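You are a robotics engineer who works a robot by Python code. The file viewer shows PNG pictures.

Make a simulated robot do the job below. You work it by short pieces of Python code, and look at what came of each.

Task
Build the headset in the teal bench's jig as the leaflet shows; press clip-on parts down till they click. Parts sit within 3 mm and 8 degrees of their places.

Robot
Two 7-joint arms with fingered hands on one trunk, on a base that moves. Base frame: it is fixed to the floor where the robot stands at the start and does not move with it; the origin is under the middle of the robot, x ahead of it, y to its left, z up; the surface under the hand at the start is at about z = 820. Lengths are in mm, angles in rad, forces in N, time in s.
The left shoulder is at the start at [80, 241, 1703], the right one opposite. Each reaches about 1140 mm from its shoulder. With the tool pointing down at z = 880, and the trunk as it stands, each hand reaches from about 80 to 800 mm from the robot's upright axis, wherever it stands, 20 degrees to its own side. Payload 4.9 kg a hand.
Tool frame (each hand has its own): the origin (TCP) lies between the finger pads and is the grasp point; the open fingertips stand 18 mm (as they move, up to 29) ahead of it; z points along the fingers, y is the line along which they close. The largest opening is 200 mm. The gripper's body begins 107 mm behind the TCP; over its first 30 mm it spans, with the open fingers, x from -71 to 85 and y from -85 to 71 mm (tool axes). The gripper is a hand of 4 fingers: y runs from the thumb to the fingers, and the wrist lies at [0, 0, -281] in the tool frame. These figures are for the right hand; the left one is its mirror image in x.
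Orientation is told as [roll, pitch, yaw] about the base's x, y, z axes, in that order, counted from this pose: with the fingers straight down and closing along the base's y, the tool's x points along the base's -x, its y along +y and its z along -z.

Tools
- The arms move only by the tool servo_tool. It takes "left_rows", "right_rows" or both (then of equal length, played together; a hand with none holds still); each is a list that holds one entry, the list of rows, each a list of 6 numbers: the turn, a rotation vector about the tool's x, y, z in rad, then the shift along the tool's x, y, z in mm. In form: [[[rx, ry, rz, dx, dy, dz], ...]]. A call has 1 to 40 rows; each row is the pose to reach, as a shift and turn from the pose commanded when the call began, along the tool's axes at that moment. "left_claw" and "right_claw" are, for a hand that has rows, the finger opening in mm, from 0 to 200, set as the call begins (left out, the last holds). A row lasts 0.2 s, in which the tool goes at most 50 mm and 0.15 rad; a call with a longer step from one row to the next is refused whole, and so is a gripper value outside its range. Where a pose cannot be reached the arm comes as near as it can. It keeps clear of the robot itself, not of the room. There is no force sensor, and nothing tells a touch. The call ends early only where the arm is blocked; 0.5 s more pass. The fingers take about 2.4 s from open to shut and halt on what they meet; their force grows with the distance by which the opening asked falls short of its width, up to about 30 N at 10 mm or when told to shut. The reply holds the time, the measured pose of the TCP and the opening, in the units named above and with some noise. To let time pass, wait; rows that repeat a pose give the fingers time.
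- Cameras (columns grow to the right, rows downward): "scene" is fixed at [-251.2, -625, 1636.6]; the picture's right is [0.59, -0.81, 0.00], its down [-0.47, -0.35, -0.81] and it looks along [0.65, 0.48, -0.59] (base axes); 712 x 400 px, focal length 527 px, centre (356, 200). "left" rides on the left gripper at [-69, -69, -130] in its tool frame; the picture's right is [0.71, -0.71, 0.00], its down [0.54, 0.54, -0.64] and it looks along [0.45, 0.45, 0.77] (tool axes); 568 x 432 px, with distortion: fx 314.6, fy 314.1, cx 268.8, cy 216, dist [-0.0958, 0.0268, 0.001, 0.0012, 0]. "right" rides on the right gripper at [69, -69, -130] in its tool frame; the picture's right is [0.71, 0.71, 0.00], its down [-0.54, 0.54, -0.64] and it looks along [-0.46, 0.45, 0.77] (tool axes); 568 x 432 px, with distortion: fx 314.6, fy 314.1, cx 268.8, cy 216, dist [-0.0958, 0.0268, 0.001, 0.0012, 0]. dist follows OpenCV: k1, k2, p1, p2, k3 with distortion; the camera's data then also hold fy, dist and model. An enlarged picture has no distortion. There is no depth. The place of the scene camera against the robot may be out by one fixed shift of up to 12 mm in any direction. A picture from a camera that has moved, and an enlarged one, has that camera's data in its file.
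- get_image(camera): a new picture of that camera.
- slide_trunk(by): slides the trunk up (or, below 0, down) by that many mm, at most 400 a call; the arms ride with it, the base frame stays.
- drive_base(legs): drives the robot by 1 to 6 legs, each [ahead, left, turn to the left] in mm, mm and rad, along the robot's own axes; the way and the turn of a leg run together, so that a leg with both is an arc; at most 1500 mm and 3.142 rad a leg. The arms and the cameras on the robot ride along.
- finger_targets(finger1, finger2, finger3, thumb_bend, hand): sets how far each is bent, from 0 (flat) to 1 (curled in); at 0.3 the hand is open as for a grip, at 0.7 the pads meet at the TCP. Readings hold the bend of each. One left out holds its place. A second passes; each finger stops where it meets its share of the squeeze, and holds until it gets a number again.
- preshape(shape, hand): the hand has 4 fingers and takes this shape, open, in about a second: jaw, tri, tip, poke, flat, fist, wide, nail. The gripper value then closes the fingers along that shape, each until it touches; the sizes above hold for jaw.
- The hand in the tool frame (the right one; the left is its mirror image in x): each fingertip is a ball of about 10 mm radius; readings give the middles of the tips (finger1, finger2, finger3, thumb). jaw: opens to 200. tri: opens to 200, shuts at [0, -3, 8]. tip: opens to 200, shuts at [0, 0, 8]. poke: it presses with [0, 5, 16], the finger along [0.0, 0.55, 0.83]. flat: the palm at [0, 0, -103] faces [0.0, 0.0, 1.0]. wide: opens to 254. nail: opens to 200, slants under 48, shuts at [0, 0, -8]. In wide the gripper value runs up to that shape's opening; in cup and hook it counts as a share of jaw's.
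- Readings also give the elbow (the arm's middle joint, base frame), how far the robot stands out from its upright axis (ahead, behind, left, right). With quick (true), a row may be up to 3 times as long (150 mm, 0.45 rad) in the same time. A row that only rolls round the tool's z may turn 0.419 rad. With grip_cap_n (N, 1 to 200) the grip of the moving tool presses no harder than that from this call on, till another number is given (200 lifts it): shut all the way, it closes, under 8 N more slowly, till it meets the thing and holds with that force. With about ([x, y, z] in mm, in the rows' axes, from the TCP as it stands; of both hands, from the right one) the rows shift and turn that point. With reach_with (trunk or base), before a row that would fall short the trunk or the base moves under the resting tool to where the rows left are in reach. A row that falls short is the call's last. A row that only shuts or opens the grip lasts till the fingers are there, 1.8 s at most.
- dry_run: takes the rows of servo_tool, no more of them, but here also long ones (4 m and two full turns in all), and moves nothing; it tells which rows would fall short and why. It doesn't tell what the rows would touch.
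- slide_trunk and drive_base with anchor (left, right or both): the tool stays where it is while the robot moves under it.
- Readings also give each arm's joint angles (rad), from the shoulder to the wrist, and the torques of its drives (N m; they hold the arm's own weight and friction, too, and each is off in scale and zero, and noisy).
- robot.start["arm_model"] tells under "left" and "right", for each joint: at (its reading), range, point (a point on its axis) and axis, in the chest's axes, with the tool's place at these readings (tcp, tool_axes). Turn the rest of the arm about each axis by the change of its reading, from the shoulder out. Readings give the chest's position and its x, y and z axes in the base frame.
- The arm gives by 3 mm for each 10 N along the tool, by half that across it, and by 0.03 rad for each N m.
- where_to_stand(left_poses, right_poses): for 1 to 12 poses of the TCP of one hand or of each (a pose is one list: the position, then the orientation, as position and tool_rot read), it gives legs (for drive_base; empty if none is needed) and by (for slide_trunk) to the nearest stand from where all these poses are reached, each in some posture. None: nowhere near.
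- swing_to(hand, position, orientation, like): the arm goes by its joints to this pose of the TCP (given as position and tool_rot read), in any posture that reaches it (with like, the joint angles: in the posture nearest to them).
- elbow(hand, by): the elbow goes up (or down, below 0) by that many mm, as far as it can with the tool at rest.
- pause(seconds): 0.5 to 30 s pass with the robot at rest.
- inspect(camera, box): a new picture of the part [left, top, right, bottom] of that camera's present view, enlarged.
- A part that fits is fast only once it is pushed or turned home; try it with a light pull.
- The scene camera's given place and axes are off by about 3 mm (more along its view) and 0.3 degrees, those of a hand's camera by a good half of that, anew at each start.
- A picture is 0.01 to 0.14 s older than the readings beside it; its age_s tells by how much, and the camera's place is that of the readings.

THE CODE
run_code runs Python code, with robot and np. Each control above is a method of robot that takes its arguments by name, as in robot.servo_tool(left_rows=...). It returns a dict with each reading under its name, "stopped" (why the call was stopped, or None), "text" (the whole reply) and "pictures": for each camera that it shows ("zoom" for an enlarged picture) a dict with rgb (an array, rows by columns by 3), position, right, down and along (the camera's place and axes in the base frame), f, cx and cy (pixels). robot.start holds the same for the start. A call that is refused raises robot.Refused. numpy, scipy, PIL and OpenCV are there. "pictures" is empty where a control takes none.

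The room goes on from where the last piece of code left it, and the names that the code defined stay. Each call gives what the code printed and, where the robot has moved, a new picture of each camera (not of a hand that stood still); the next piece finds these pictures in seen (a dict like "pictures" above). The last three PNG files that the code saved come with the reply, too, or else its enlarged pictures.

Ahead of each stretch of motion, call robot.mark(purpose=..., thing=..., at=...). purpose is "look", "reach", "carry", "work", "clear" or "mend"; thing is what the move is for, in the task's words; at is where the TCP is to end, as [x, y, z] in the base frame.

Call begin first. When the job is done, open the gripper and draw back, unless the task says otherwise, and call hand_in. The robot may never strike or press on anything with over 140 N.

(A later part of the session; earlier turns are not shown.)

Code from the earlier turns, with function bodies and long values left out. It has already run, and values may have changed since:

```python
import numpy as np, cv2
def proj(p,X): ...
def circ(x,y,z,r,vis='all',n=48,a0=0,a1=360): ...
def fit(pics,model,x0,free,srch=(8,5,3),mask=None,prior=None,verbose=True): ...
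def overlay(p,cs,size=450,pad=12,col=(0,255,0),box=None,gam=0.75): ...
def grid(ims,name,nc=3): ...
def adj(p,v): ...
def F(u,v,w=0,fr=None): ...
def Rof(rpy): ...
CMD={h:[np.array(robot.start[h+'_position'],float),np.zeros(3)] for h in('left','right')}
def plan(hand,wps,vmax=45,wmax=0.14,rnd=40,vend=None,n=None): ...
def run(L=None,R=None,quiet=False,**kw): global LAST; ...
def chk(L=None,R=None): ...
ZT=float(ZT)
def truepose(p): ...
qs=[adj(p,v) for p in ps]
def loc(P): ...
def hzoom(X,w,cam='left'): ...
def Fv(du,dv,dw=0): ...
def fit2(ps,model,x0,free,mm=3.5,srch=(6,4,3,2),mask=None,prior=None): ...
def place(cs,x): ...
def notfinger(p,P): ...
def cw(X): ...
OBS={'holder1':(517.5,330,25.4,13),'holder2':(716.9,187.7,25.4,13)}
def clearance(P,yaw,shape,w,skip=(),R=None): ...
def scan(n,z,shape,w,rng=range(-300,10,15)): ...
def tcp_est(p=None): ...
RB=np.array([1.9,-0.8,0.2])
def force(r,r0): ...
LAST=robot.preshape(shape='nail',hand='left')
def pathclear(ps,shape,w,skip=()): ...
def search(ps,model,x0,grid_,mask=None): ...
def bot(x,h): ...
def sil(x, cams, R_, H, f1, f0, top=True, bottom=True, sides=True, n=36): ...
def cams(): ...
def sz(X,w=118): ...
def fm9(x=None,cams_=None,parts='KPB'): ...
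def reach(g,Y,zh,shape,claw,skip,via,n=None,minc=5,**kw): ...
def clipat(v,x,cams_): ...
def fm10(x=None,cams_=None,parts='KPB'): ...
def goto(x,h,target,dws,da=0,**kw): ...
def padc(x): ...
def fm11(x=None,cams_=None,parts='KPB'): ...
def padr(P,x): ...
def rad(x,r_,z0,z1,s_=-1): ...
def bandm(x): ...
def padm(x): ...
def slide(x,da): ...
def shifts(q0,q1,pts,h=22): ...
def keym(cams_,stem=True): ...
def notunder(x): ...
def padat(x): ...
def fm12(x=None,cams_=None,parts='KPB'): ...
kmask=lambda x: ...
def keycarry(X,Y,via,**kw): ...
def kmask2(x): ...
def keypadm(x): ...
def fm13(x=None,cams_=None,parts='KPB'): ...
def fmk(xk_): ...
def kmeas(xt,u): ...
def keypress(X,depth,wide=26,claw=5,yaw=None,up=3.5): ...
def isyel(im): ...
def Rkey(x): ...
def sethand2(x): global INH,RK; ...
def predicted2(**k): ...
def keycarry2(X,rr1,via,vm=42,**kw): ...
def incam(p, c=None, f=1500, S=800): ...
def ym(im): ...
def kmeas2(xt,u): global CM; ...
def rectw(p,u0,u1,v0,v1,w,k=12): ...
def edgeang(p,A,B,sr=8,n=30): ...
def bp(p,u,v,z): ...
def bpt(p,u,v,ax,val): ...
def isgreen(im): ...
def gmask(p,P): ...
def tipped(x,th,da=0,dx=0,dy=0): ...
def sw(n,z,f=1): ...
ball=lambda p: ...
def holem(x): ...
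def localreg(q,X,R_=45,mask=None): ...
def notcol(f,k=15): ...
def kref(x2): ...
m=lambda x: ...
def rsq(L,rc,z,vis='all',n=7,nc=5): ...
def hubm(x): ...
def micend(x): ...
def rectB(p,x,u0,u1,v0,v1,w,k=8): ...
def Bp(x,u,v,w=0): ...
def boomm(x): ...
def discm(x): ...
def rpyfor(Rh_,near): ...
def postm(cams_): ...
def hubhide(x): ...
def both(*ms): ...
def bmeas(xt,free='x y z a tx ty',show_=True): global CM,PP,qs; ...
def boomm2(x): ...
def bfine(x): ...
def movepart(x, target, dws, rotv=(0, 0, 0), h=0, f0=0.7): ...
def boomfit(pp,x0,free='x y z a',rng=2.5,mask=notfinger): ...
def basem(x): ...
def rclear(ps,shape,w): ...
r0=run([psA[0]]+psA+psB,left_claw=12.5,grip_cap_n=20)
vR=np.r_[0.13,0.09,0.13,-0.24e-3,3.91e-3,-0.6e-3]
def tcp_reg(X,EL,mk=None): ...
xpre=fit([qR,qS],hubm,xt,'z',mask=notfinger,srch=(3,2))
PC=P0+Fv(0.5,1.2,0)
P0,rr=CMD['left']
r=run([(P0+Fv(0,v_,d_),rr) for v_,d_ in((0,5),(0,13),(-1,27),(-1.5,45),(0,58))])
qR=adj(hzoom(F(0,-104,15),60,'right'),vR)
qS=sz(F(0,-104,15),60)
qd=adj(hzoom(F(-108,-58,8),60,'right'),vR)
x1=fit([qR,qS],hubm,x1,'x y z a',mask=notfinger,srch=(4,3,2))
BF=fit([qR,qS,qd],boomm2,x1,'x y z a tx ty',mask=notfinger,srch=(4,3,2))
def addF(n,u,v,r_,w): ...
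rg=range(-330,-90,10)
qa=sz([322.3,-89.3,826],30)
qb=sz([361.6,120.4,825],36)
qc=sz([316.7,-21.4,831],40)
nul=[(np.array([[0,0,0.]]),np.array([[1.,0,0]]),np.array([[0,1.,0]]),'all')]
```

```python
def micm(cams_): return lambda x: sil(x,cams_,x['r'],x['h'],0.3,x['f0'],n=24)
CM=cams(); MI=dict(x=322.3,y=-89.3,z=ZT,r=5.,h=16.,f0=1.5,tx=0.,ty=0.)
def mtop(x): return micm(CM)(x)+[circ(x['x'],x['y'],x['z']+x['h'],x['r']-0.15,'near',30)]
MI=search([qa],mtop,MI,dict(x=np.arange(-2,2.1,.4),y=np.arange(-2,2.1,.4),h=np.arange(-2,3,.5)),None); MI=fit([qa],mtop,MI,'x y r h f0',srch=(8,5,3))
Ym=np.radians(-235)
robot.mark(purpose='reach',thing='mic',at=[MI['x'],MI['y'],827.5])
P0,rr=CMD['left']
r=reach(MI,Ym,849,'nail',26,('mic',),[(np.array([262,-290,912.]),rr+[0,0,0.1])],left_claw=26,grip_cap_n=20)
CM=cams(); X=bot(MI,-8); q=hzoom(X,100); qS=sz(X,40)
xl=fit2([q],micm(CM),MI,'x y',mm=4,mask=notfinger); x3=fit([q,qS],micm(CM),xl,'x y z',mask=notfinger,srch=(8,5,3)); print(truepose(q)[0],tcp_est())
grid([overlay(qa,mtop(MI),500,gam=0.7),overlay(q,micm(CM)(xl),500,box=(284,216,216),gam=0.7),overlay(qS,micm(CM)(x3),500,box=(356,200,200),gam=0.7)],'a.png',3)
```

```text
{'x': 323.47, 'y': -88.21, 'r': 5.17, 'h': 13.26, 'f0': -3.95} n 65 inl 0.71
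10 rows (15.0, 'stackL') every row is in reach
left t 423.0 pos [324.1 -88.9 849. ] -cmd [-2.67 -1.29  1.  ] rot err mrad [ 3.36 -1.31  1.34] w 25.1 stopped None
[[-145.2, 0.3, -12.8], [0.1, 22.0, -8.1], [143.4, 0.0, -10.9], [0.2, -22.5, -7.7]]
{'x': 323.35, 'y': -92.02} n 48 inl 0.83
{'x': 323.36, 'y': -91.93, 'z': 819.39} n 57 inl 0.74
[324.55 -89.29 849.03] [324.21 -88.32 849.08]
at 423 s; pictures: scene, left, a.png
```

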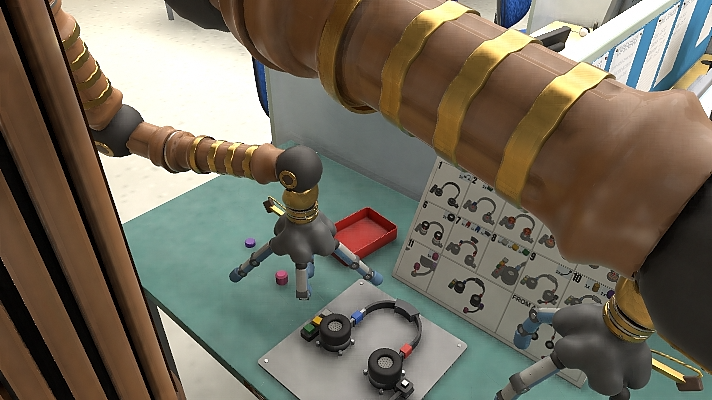

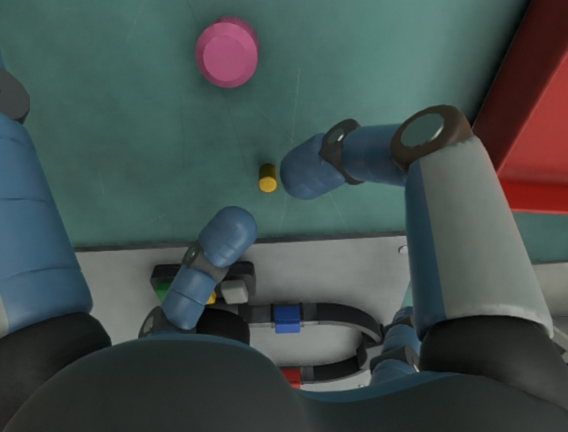

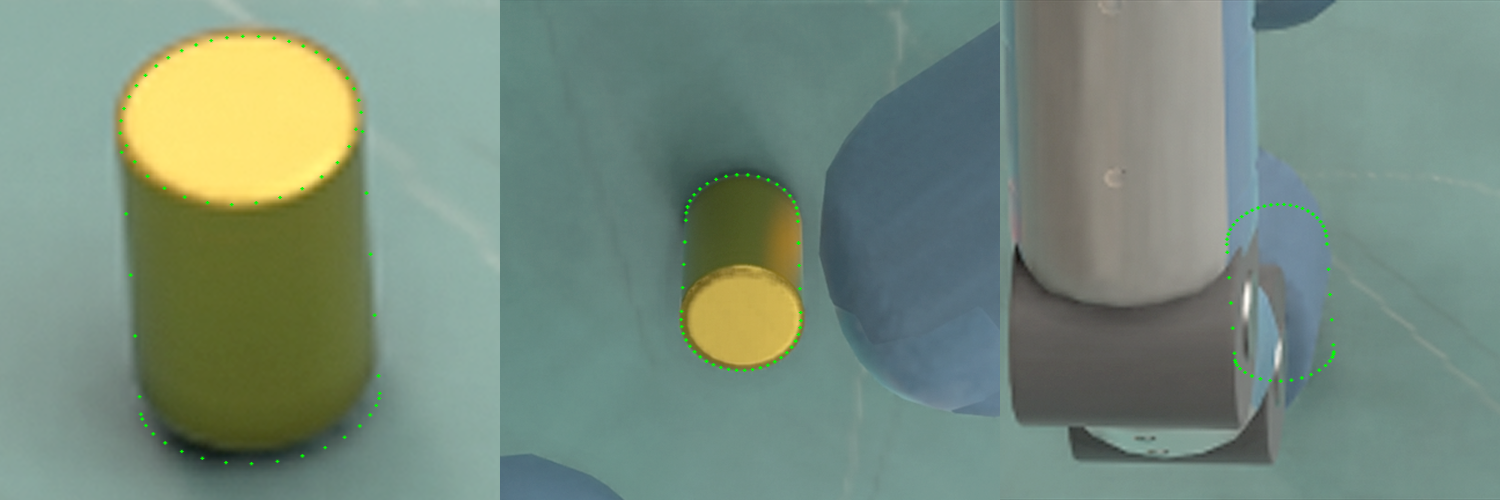

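```python
def micm(cams_): return lambda x: sil(x,cams_,x['r'],x['h'],0.5,2.0,n=24)
def mtop(x): return micm(CM)(x)+place([circ(0,0,x['h'],x['r']-0.4,'near',24)],x)
for h0 in(15,16,17):
    m1=dict(MI,x=322.3,y=-89.6,h=h0,r=5.1)
    m1=search([qa],mtop,m1,dict(x=np.arange(-2,2.1,.3),y=np.arange(-2,2.1,.3)),None); m1=fit([qa],mtop,m1,'x y r h',srch=(6,4,3))
    m2=search([q],mtop,m1,dict(x=np.arange(-3,3.1,.3),y=np.arange(-3,3.1,.3)),None); m2=fit([q],mtop,m2,'x y r h',srch=(6,4,3))
grid([overlay(qa,mtop(m1),500,gam=0.7),overlay(q,mtop(m2),500,gam=0.7)],'a.png',2)
```

```text
{'x': 321.57, 'y': -89.92, 'r': 5.24, 'h': 15.85} n 63 inl 0.84
{'x': 323.89, 'y': -89.84, 'r': 5.24, 'h': 15.55} n 63 inl 0.71
{'x': 321.57, 'y': -89.92, 'r': 5.24, 'h': 15.84} n 63 inl 0.84
{'x': 323.89, 'y': -89.84, 'r': 5.24, 'h': 15.56} n 63 inl 0.71
{'x': 320.92, 'y': -90.51, 'r': 5.2, 'h': 16.76} n 63 inl 0.71
{'x': 323.93, 'y': -89.6, 'r': 5.24, 'h': 16.73} n 62 inl 0.79
at 423 s; pictures: a.png
```

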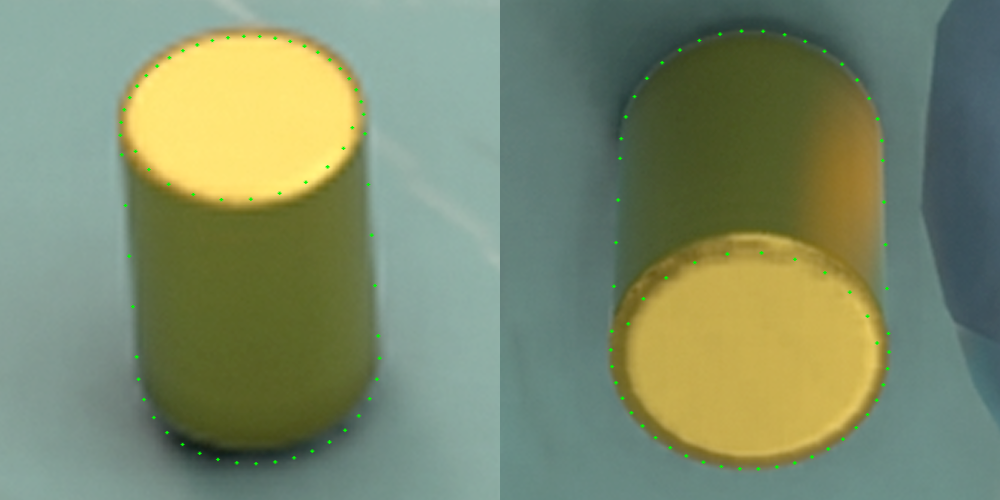

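```python
MI=dict(m2,r=5.28,h=16.,x=323.9,y=-89.7)
P0,rr=CMD['left']; r0=LAST; Tq=truepose(q)[0]; Pd=P0+np.array([MI['x'],MI['y'],ZT+8.3])-Tq-Rof(rr)@np.array([0.1,-0.2,0]); print(Pd-P0)
r=run([(P0+(Pd-P0)*[fx,fx,f],rr) for fx,f in((0.7,0.18),(1,0.5),(1,0.8),(1,0.95),(1,1))]); print(r['left_fingertips'],force(r,r0))
CM=cams(); q=hzoom(X,100); Tq=truepose(q)[0]
xl=search([q],mtop,MI,dict(x=np.arange(-2,2.1,.3),y=np.arange(-2,2.1,.3)),notfinger); xl=fit([q],mtop,xl,'x y',srch=(6,4,3),mask=notfinger); print('in tool',Rof(rr).T@(bot(xl,0)-Tq),Tq)
grid([overlay(q,mtop(xl),600,box=(284,216,216),gam=0.7)],'a.png',1)
```

```text
[ -0.87  -0.45 -21.46]
left t 424.4 pos [325.3 -89.4 826.7] -cmd [-0.6  -1.34  0.16] rot err mrad [ 3.36 -1.31  1.34] w 25.1 stopped None
[[-145.2, 0.3, -12.8], [0.1, 22.0, -8.1], [143.4, 0.0, -10.9], [0.2, -22.5, -7.7]] [0.1  0.54 0.74]
{'x': 323.61, 'y': -89.51} n 62 inl 0.71
in tool [-1.05  0.86  7.81] [324.92 -89.88 827.08]
at 424 s; pictures: scene, left, a.png
```

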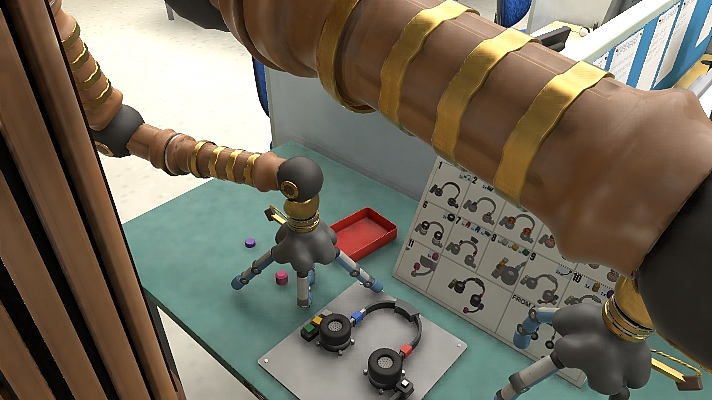

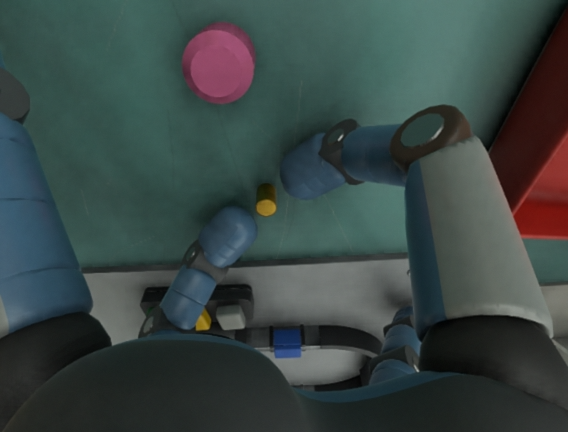

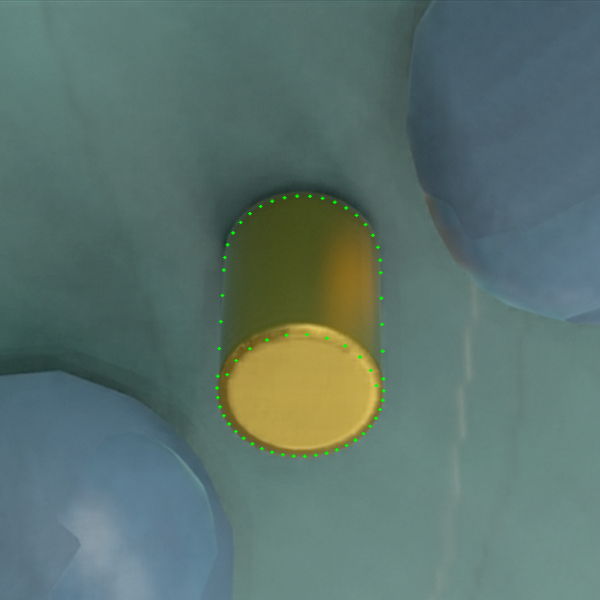

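```python
P0,rr=CMD['left']; P1=P0+Rof(rr)@np.array([-0.9,0.8,-0.2])
r=run([(P1,rr)],quiet=True)
r=run([(P1,rr)],left_claw=0,grip_cap_n=3); print(r['left_fingertips'],r['left_bend'])
CM=cams(); q=hzoom(X,100); Tq=truepose(q)[0]
xl=search([q],mtop,xl,dict(x=np.arange(-2,2.1,.3),y=np.arange(-2,2.1,.3)),notfinger); xl=fit([q],mtop,xl,'x y',srch=(6,4,3),mask=notfinger); print('in tool',Rof(rr).T@(bot(xl,0)-Tq),Tq)
grid([overlay(q,mtop(xl),600,box=(284,216,216),gam=0.7)],'a.png',1)
```

```text
left t 426.3 pos [323.7 -89.5 828.3] -cmd [-1.03 -1.72  1.56] rot err mrad [ 1.72 -2.46  1.34] w 7.4 stopped None
[[-135.0, 0.2, -4.8], [0.2, 13.8, -8.2], [138.8, 0.1, -7.4], [-0.5, -11.6, -8.3]] [0.13, 0.74, 0.0, 0.63]
{'x': 324.22, 'y': -91.5} n 26 inl 0.50
in tool [2.1  0.77 8.55] [323.65 -89.34 827.82]
at 426 s; pictures: scene, left, a.png
```

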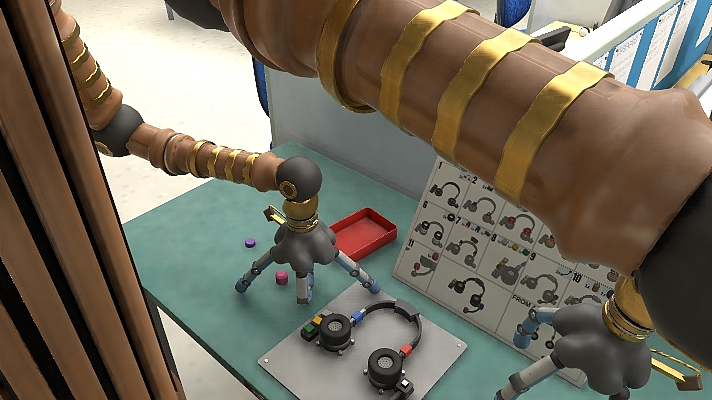

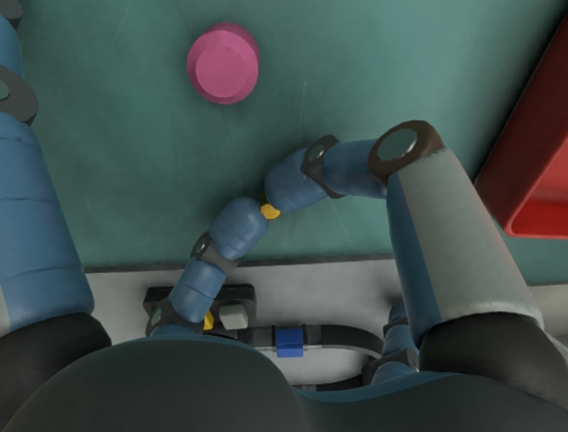

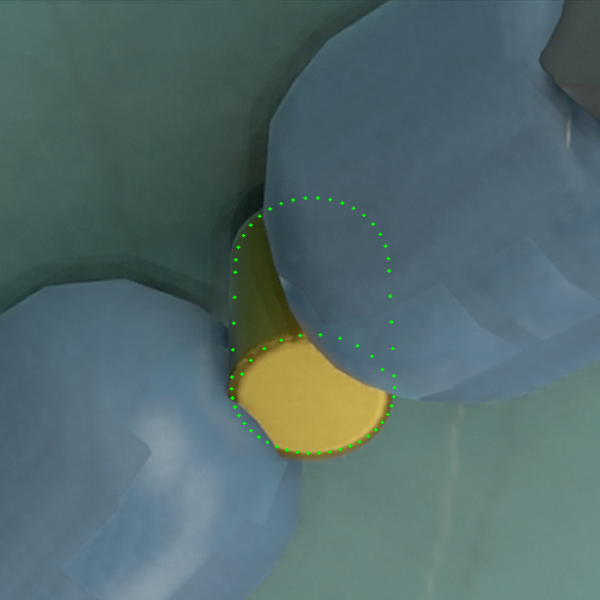

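```python
def ymask(p,P):
    if '_ym' not in p: p['_ym']=cv2.dilate(isyel(p['rgb']).astype(np.uint8),np.ones((11,11),np.uint8))
    uv=proj(p,P).astype(int); H,W=p['_ym'].shape
    return (p['_ym'][np.clip(uv[:,1],0,H-1),np.clip(uv[:,0],0,W-1)]>0)&notfinger(p,P)
q=hzoom(X,72); qS=sz(X,40); qR=hzoom(X,50,'right')
x2=search([q],mtop,xl,dict(x=np.arange(-2,2.1,.3),y=np.arange(-2,2.1,.3),tx=np.radians(np.arange(-10,11,2.)),ty=np.radians(np.arange(-10,11,2.))),ymask)
x2=fit([q],mtop,x2,'x y tx ty',srch=(6,4,3),mask=ymask); print('in tool',Rof(rr).T@(bot(x2,0)-Tq),Rof(rr).T@(bot(x2,-15)-Tq))
grid([overlay(q,mtop(x2),600,box=(284,216,216),gam=0.6),overlay(qS,mtop(x2),600,box=(356,200,200),gam=0.7),overlay(qR,mtop(x2),600,box=(284,216,216),gam=0.7)],'a.png',3)
```

```text
{'x': 323.74, 'y': -92.16, 'tx': np.float64(-0.38), 'ty': np.float64(1.06)} n 18 inl 0.94
in tool [2.36 1.54 8.55] [ 2.44  1.25 -6.44]
at 426 s; pictures: a.png
```

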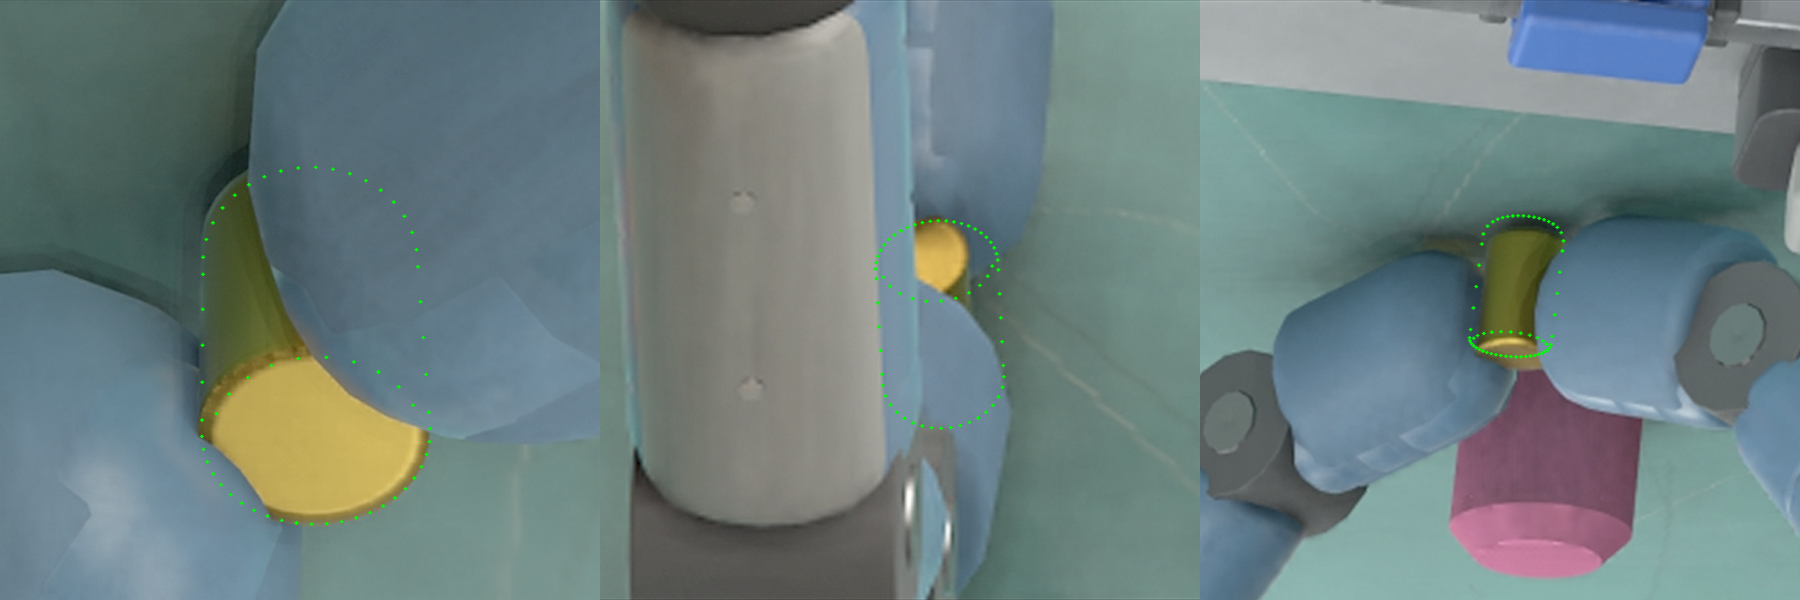

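```python
off=np.array([321.57-323.9,-89.92+89.7,0])
qLa=adj(q,np.r_[off,0,0,0]); xr=dict(x2,x=321.5,y=-89.8,z=ZT+2.5,tx=0.,ty=0.)
xr=search([qLa,qS,qR],mtop,xr,dict(x=np.arange(-2,2.1,.4),y=np.arange(-2,2.1,.4),z=np.arange(-2,2.1,.4)),ymask)
xr=fit([qLa,qS,qR],mtop,xr,'x y z',srch=(6,4,3),mask=ymask); xr2=fit([qLa,qS,qR],mtop,xr,'x y z tx ty',srch=(6,4,3),mask=ymask,prior=dict(tx=.05,ty=.05))
print('in tool',Rof(rr).T@(bot(xr,0)-off-Tq),Rof(rr).T@(bot(xr2,0)-off-Tq))
grid([overlay(qLa,mtop(xr),600,box=(284,216,216),gam=0.6),overlay(qS,mtop(xr),600,box=(356,200,200),gam=0.7),overlay(qR,mtop(xr),600,box=(284,216,130),gam=0.7)],'a.png',3)
```

```text
{'x': 322.47, 'y': -90.65, 'z': 820.44} n 54 inl 0.46
{'x': 322.98, 'y': -90.34, 'z': 820.52, 'tx': np.float64(1.48), 'ty': np.float64(-1.86)} n 53 inl 0.55
in tool [ 1.55 -0.32  7.38] [ 1.59 -0.92  7.3 ]
at 426 s; pictures: a.png
```

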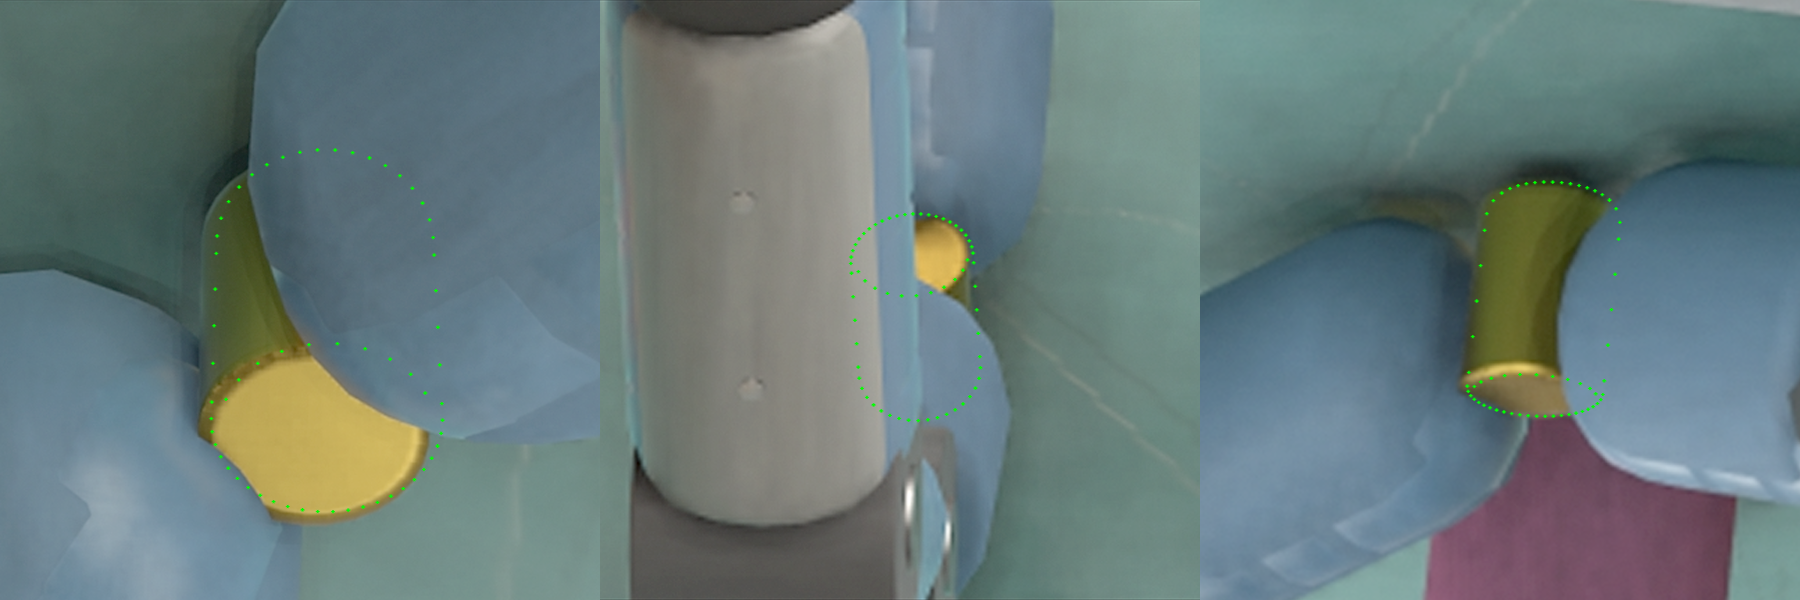

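```python
INH=np.array([1.7,0.7,7.0]); RK=Rof(rr).T@np.eye(3); OBS.pop('mic',None)
SK=loc(Bp(BF,-108,46.3,12.9)); print(SK)
rr1=np.array([0,0,np.radians(-240)]); Xt=F(SK[0],SK[1],SK[2]+4.5); P=cw(Xt)-Rof(rr1)@INH; P0,rr=CMD['left']
ps=[(P0+[0,0,3],rr),(P0+[0,0,11],rr)]; sv=CMD['left']; CMD['left']=list(ps[-1])
ps+=plan('left',[(np.array([P0[0]-12,P0[1]-8,905.]),rr),(np.array([P[0]+12,P[1]+30,905.]),rr1),(P+[0.5,1.5,12],rr1)],vmax=42,rnd=45)+[(P+[0,0.5,5],rr1),(P+[0,0.1,1.3],rr1),(P,rr1)]; CMD['left']=sv
cl=pathclear(ps,'nail',8,('socket',)); c=chk(ps); print(len(ps),cl,c[:22])
assert 'every row' in c and min(cl)[0]>5
robot.mark(purpose='carry',thing='mic',at=[float(v) for v in P])
r0=run(ps); print(r0['left_fingertips'])
xt=predicted2(r=5.28,h=16.); CM=cams(); Xs=F(*SK)
qL=hzoom(Xs,110); qR=adj(hzoom(Xs,60,'right'),vR); c2=mtop(xt)+micend(BF)
grid([overlay(qL,c2,800,box=(284,216,216),gam=0.6),overlay(qR,c2,800,box=(284,216,216),gam=0.6)],'a.png',2)
```

```text
[-107.41  -57.61   18.26]
16 [(26.0, 'keys12'), (28.0, 'arc52'), (30.0, 'arc60'), (40.0, 'arc68'), (46.0, 'arc76'), (39.0, 'stackL'), (32.0, 'stackL'), (23.0, 'stackR'), (20.0, 'stackR'), (22.0, 'stackR'), (35.0, 'post'), (32.0, 'post'), (32.0, 'arm7'), (26.0, 'arm7'), (23.0, 'arm7'), (21.0, 'arm7')] every row is in reach

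left t 430.3 pos [ 139.7 -318.   857.4] -cmd [-0.6  -0.56  2.94] rot err mrad [ 1.1   4.1  -1.39] w 7.2 stopped None
[[-132.1, -0.7, -1.5], [0.2, 13.8, -8.2], [137.9, 0.1, -5.1], [-0.5, -11.6, -8.3]]
at 430 s; pictures: scene, left, a.png
```

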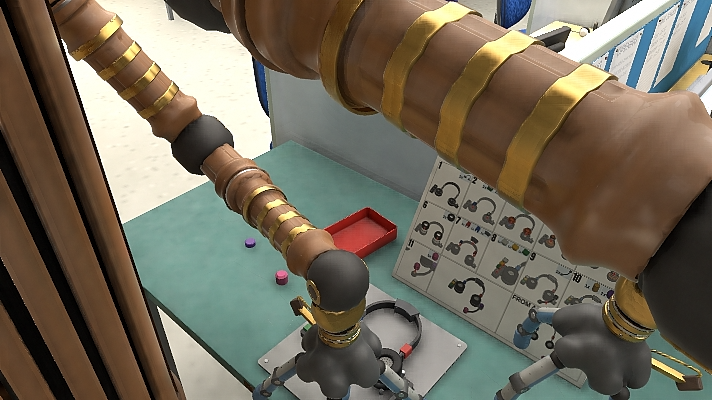

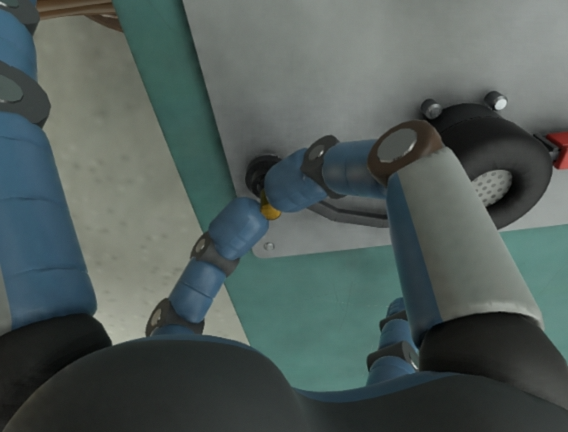

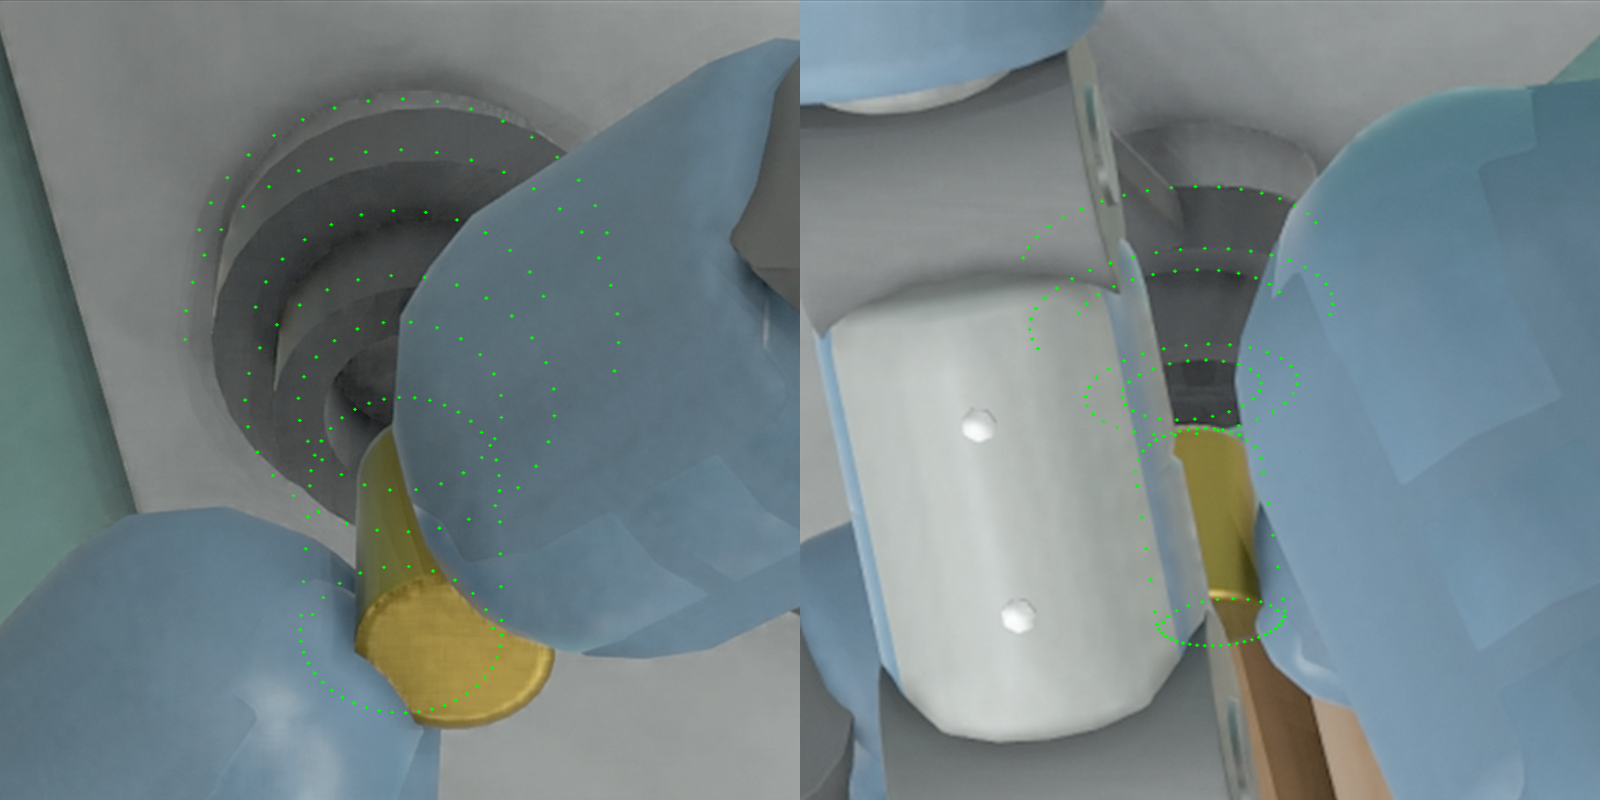

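```python
def sidemask(p,P):
    # the left hand's side finger, from its readings
    if np.linalg.norm(np.array(p['position'])-CM[2])>40: return np.ones(len(P),bool)
    Rh=Rof(CMD['left'][1]); T=tcp_est()-RB; tip=np.array(LAST['left_fingertips'][2]); ok=np.ones(len(P),bool)
    uv=proj(p,P)
    for t in np.linspace(0,1,40):
        Q=T+Rh@(tip*(1-t)+np.array([50,0,-103.])*t+np.array([1,0,-1.])*5*np.sin(np.pi*t)); c_=proj(p,Q); rad=SM*p['f']/((Q-p['position'])@p['along'])
        ok&=np.linalg.norm(uv-c_,axis=1)>rad
    return ok
SM=12.5
def shiftreg(q,model,x0,mask,rng=2.5):
    def m(x): return [(P+[x['x'],x['y'],0],T,N,v) for P,T,N,v in model(x0)]
    x=search([q],m,dict(x=0.,y=0.),dict(x=np.arange(-rng,rng+.01,0.25),y=np.arange(-rng,rng+.01,0.25)),mask)
    x=fit([q],m,x,'x y',mask=mask,srch=(6,4,3),prior=dict(x=0.7,y=0.7)); return adj(q,np.r_[-x['x'],-x['y'],0,0,0,0])
mk=both(notfinger,notcol(isyel,9),sidemask)
qLa=shiftreg(qL,micend,BF,mk); qRa=qR
x=search([qLa,qRa],mtop,xt,dict(x=np.arange(-3,3.1,.3),y=np.arange(-3,3.1,.3),z=np.arange(-2,2.1,.4)),both(ymask,sidemask))
x=fit([qLa,qRa],mtop,x,'x y z',mask=both(ymask,sidemask),srch=(6,4,3)); print('mic',loc(bot(x,0)),'socket',SK)
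c2=mtop(x)+micend(BF)
def overlaym(p,cs_,mask,*a,**k): return overlay(p,[(P[m_],T[m_],N[m_],v) for P,T,N,v in cs_ for m_ in [mask(p,P)] if m_.any()],*a,**k)
grid([overlaym(qLa,c2,notfinger,800,box=(284,216,216),gam=0.6),overlaym(qRa,c2,both(notfinger,sidemask),800,box=(284,216,216),gam=0.6)],'a.png',2)
```

```text
{'x': 1.36, 'y': -1.03} n 55 inl 0.84
{'x': 138.46, 'y': -319.79, 'z': 849.19} n 23 inl 0.83
mic [-105.72  -58.16   23.69] socket [-107.41  -57.61   18.26]
at 430 s; pictures: a.png
```

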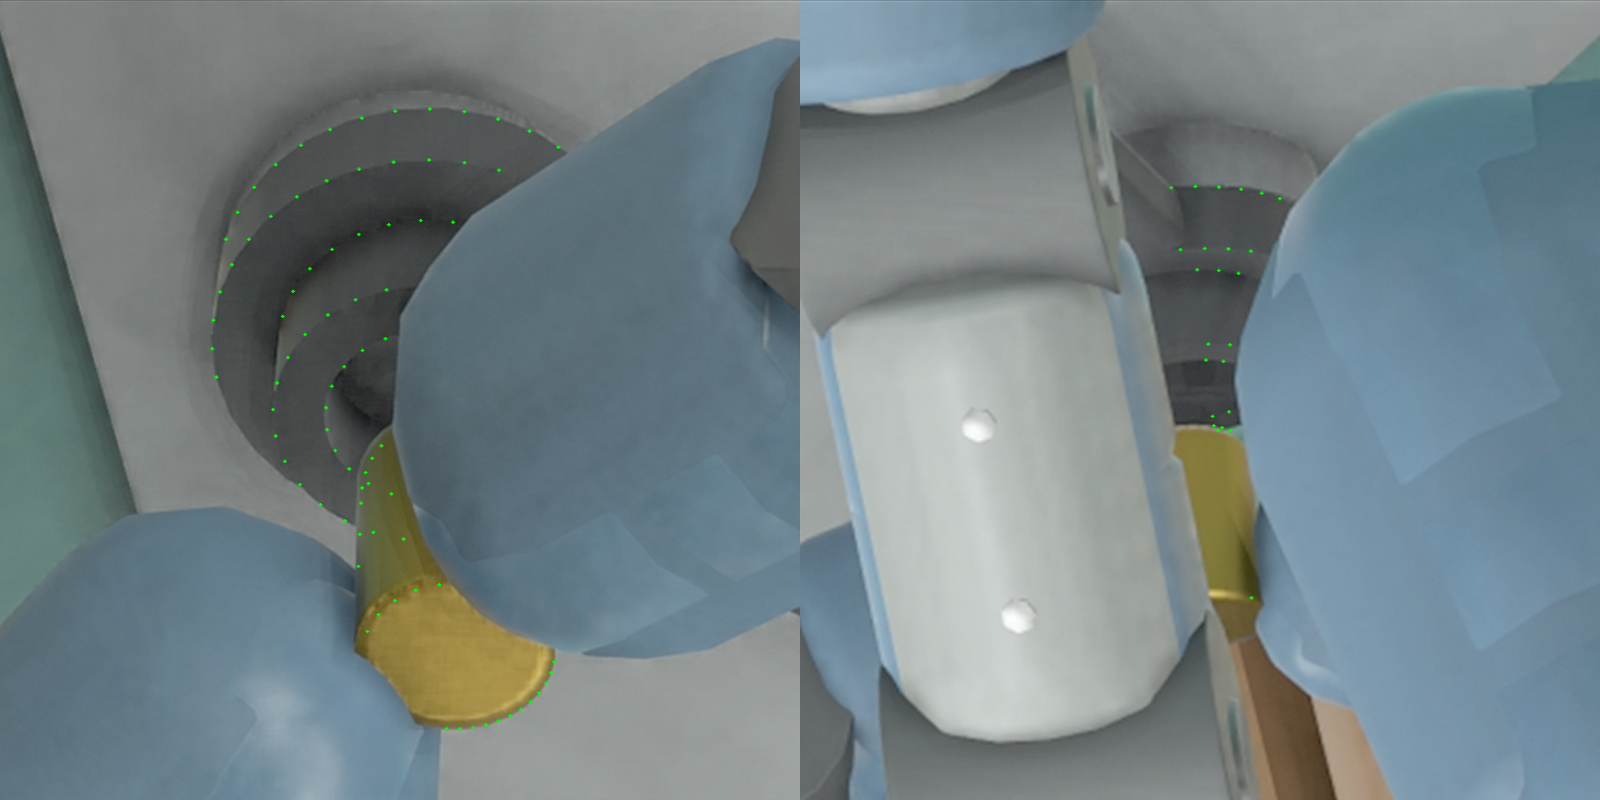

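```python
def mmeas(xt):
    global CM,qs
    CM=cams(); qL=hzoom(Xs,110); qR=adj(hzoom(Xs,60,'right'),vR); qLa=shiftreg(qL,micend,BF,mk); qs=[qLa,qR]
    x=search(qs,mtop,xt,dict(x=np.arange(-2,2.1,.25),y=np.arange(-2,2.1,.25),z=np.arange(-1.5,1.6,.3)),both(ymask,sidemask))
    x=fit(qs,mtop,x,'x y z',mask=both(ymask,sidemask),srch=(6,4,3),prior=dict(z=1)); print('mic',loc(bot(x,0)),'socket',SK)
    c2=mtop(x)+micend(BF); grid([overlaym(qLa,c2,notfinger,800,box=(284,216,216),gam=0.6),overlaym(qR,c2,notfinger,800,box=(284,216,216),gam=0.6)],'a.png',2); return x
SM=11
xt=movepart(x,(SK[0]+0.1,SK[1]-0.15),[-1.2,-3,-4.3])
x=mmeas(xt)
```

```text
shift [-1.58  0.4 ]
left t 431.3 pos [ 138.9 -316.7  851.3] -cmd [0.14 0.18 1.14] rot err mrad [ 1.1   4.1  -1.39] w 7.2 stopped None
[[-132.1, -0.7, -1.5], [0.2, 13.8, -8.2], [137.9, 0.1, -5.1], [-0.5, -11.6, -8.3]] force [-0.14  0.8   0.04]
{'x': 1.7, 'y': -1.26} n 43 inl 0.93
{'x': 136.73, 'y': -318.48, 'z': 844.13} n 31 inl 0.65
mic [-107.57  -57.04   18.63] socket [-107.41  -57.61   18.26]
at 431 s; pictures: scene, left, a.png
```

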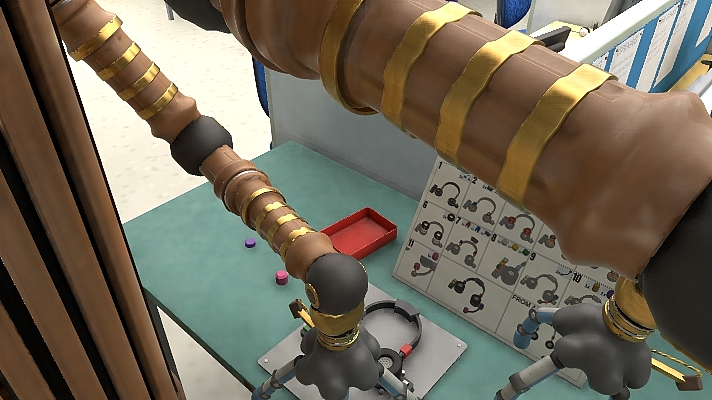

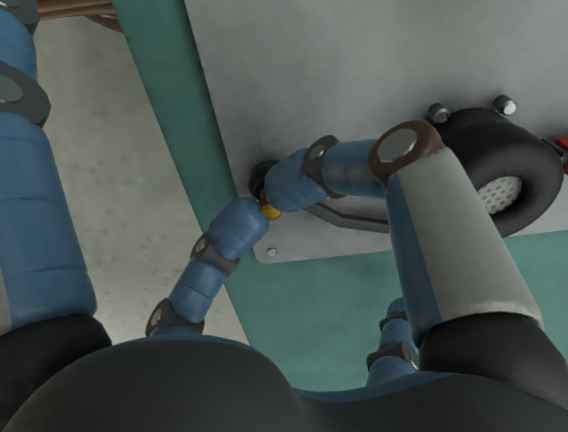

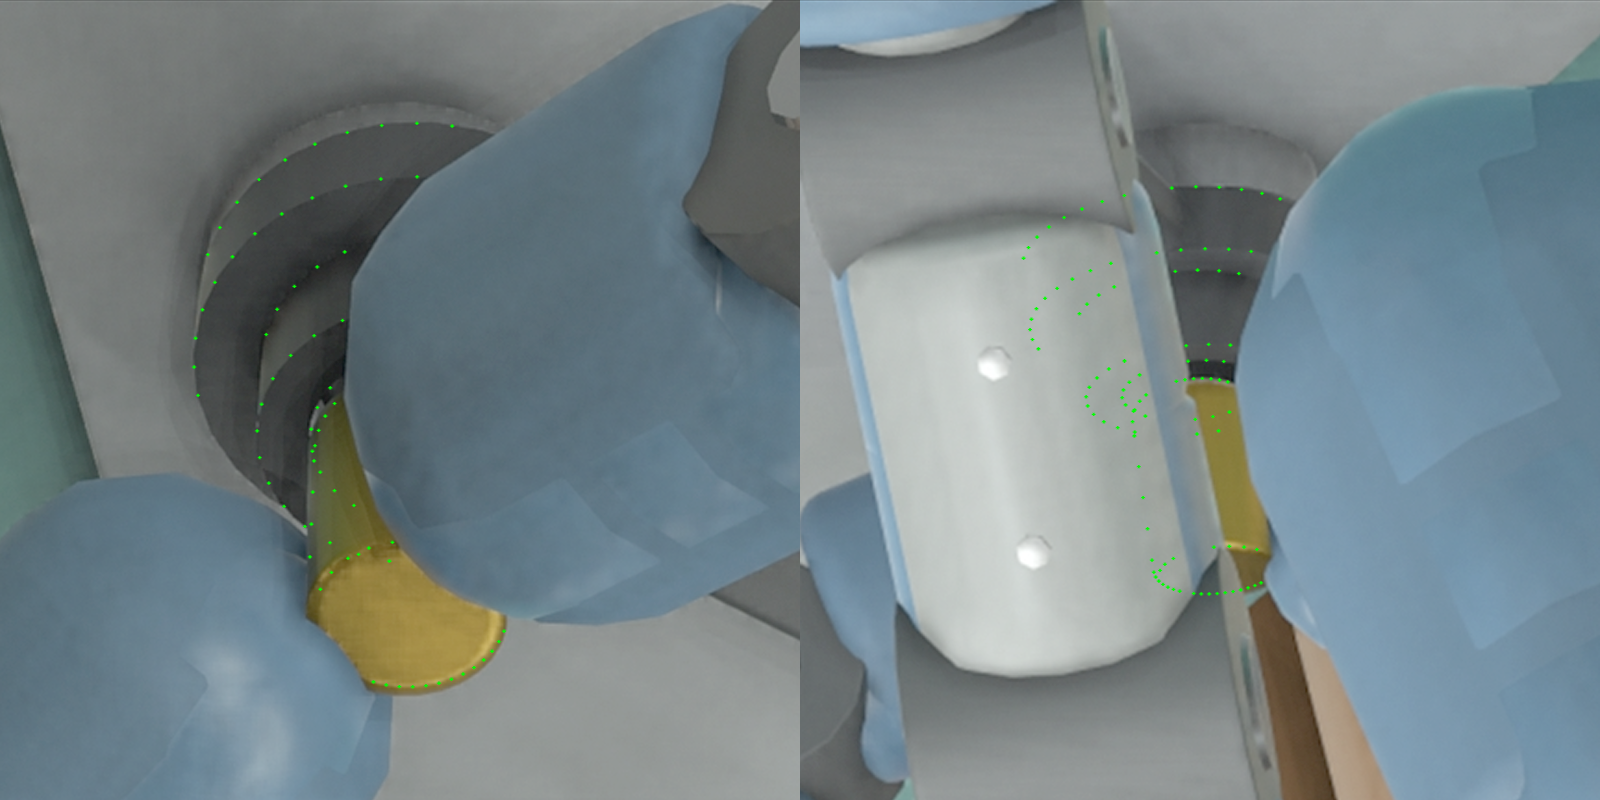

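```python
xt=movepart(x,(SK[0],SK[1]+0.1),[-1.0,-3,-4.8])
x=mmeas(xt)
```

```text
shift [ 0.17 -0.47]
left t 432.1 pos [ 137.5 -317.6  846.8] -cmd [-1.38 -0.24  1.44] rot err mrad [ 1.1   4.1  -1.39] w 7.3 stopped None
[[-132.1, -0.7, -1.5], [0.2, 13.8, -8.2], [137.9, 0.1, -5.1], [-0.5, -11.6, -8.3]] force [0.21 0.58 0.05]
{'x': 1.59, 'y': -0.72} n 37 inl 0.76
{'x': 137.1, 'y': -319.12, 'z': 839.79} n 30 inl 0.63
mic [-107.14  -57.64   14.29] socket [-107.41  -57.61   18.26]
at 432 s; pictures: scene, left, a.png
```

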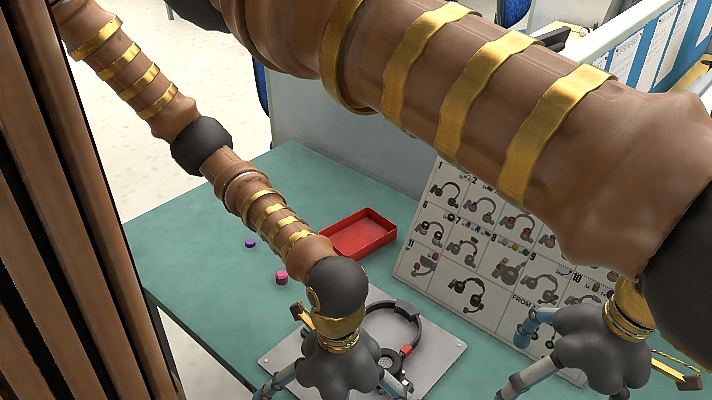

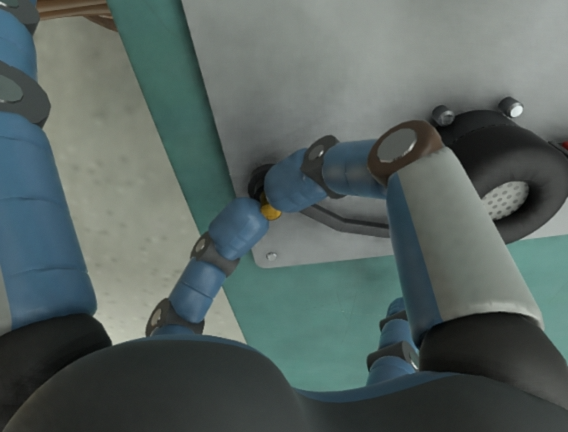

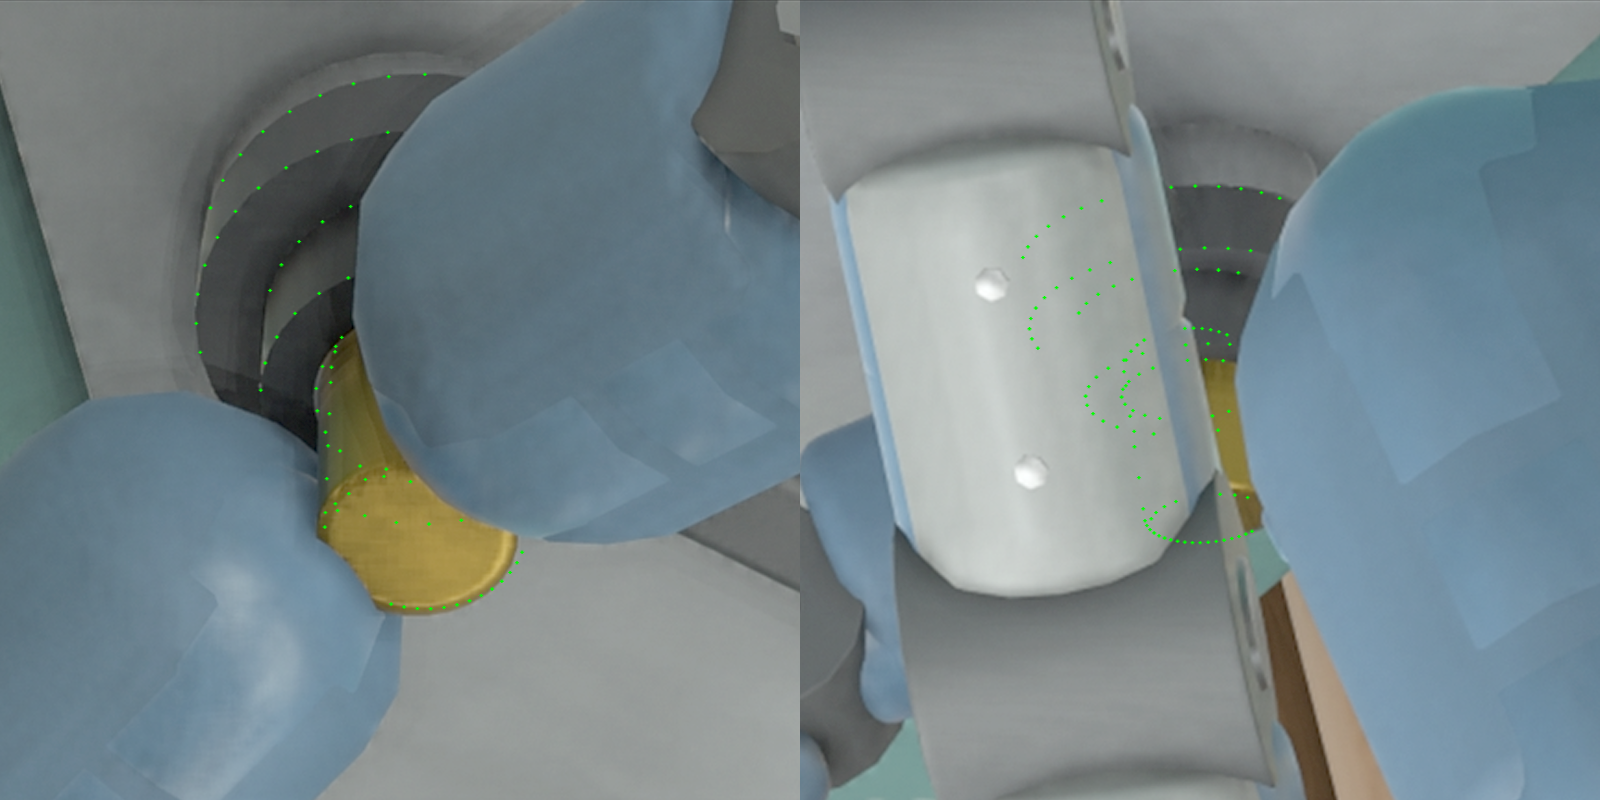

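```python
P0,rr=CMD['left']; dxy=Rof(rr)@np.array([1.5,0.7,0])
robot.mark(purpose='clear',thing='mic',at=[float(v) for v in P0+dxy+[0,0,14]])
r0=run([(P0+[0,0,-0.3],rr),(P0,rr),(P0+dxy*0.3+[0,0,4],rr),(P0+dxy+[0,0,11],rr),(P0+dxy+[0,0,14],rr)],left_claw=19,grip_cap_n=20); print(r0['left_fingertips'])
xt=dict(x,h=16.3); xt.update(zip('xyz',F(SK[0],SK[1],12.5)))
def mheight(xt):
    global CM,qs
    CM=cams(); qL=hzoom(Xs,110); qR=adj(hzoom(Xs,60,'right'),vR); qLa=shiftreg(qL,micend,BF,mk); qs=[qLa,qR]
    def mt(x): return sil(x,CM,x['r'],x['h'],0.5,2.0,bottom=False,sides=False,n=30)+place([circ(0,0,x['h'],x['r']-0.4,'near',24)],x)
    x=search(qs,mt,xt,dict(z=np.arange(-3,3.1,.2),x=np.arange(-.6,.7,.2),y=np.arange(-.6,.7,.2)),both(ymask,sidemask))
    x=fit(qs,mt,x,'x y z',mask=both(ymask,sidemask),srch=(5,3,2),prior=dict(x=.3,y=.3)); print('mic top',loc(bot(x,-x['h'])),'socket',SK)
    c2=mt(x)+micend(BF); grid([overlaym(qLa,c2,notfinger,800,box=(284,216,216),gam=0.6),overlaym(qR,c2,notfinger,800,box=(284,216,216),gam=0.6)],'a.png',2); return x
xpre=mheight(xt); qpre=qs; Tq=truepose(qs[0])[0]; print(loc(np.array(qs[0]['position'])-Rof(rr)@np.array([-69,-69,-130])),loc(tcp_est()-RB))
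```

```text
left t 435.1 pos [ 137.4 -319.   859.9] -cmd [-1.62  0.01  0.54] rot err mrad [1.1  4.1  0.61] w 18.8 stopped None
[[-145.5, -0.3, -13.1], [-0.2, 19.2, -8.4], [145.9, -0.7, -12.9], [0.8, -19.3, -7.8]]
{'x': 1.55, 'y': -1.1} n 51 inl 0.82
{'x': 136.62, 'y': -319.64, 'z': 836.57} n 42 inl 0.95
mic top [-107.57  -58.2    27.37] socket [-107.41  -57.61   18.26]
[-107.8   -57.1    33.92] [-109.08  -57.18   34.37]
at 435 s; pictures: scene, left, a.png
```

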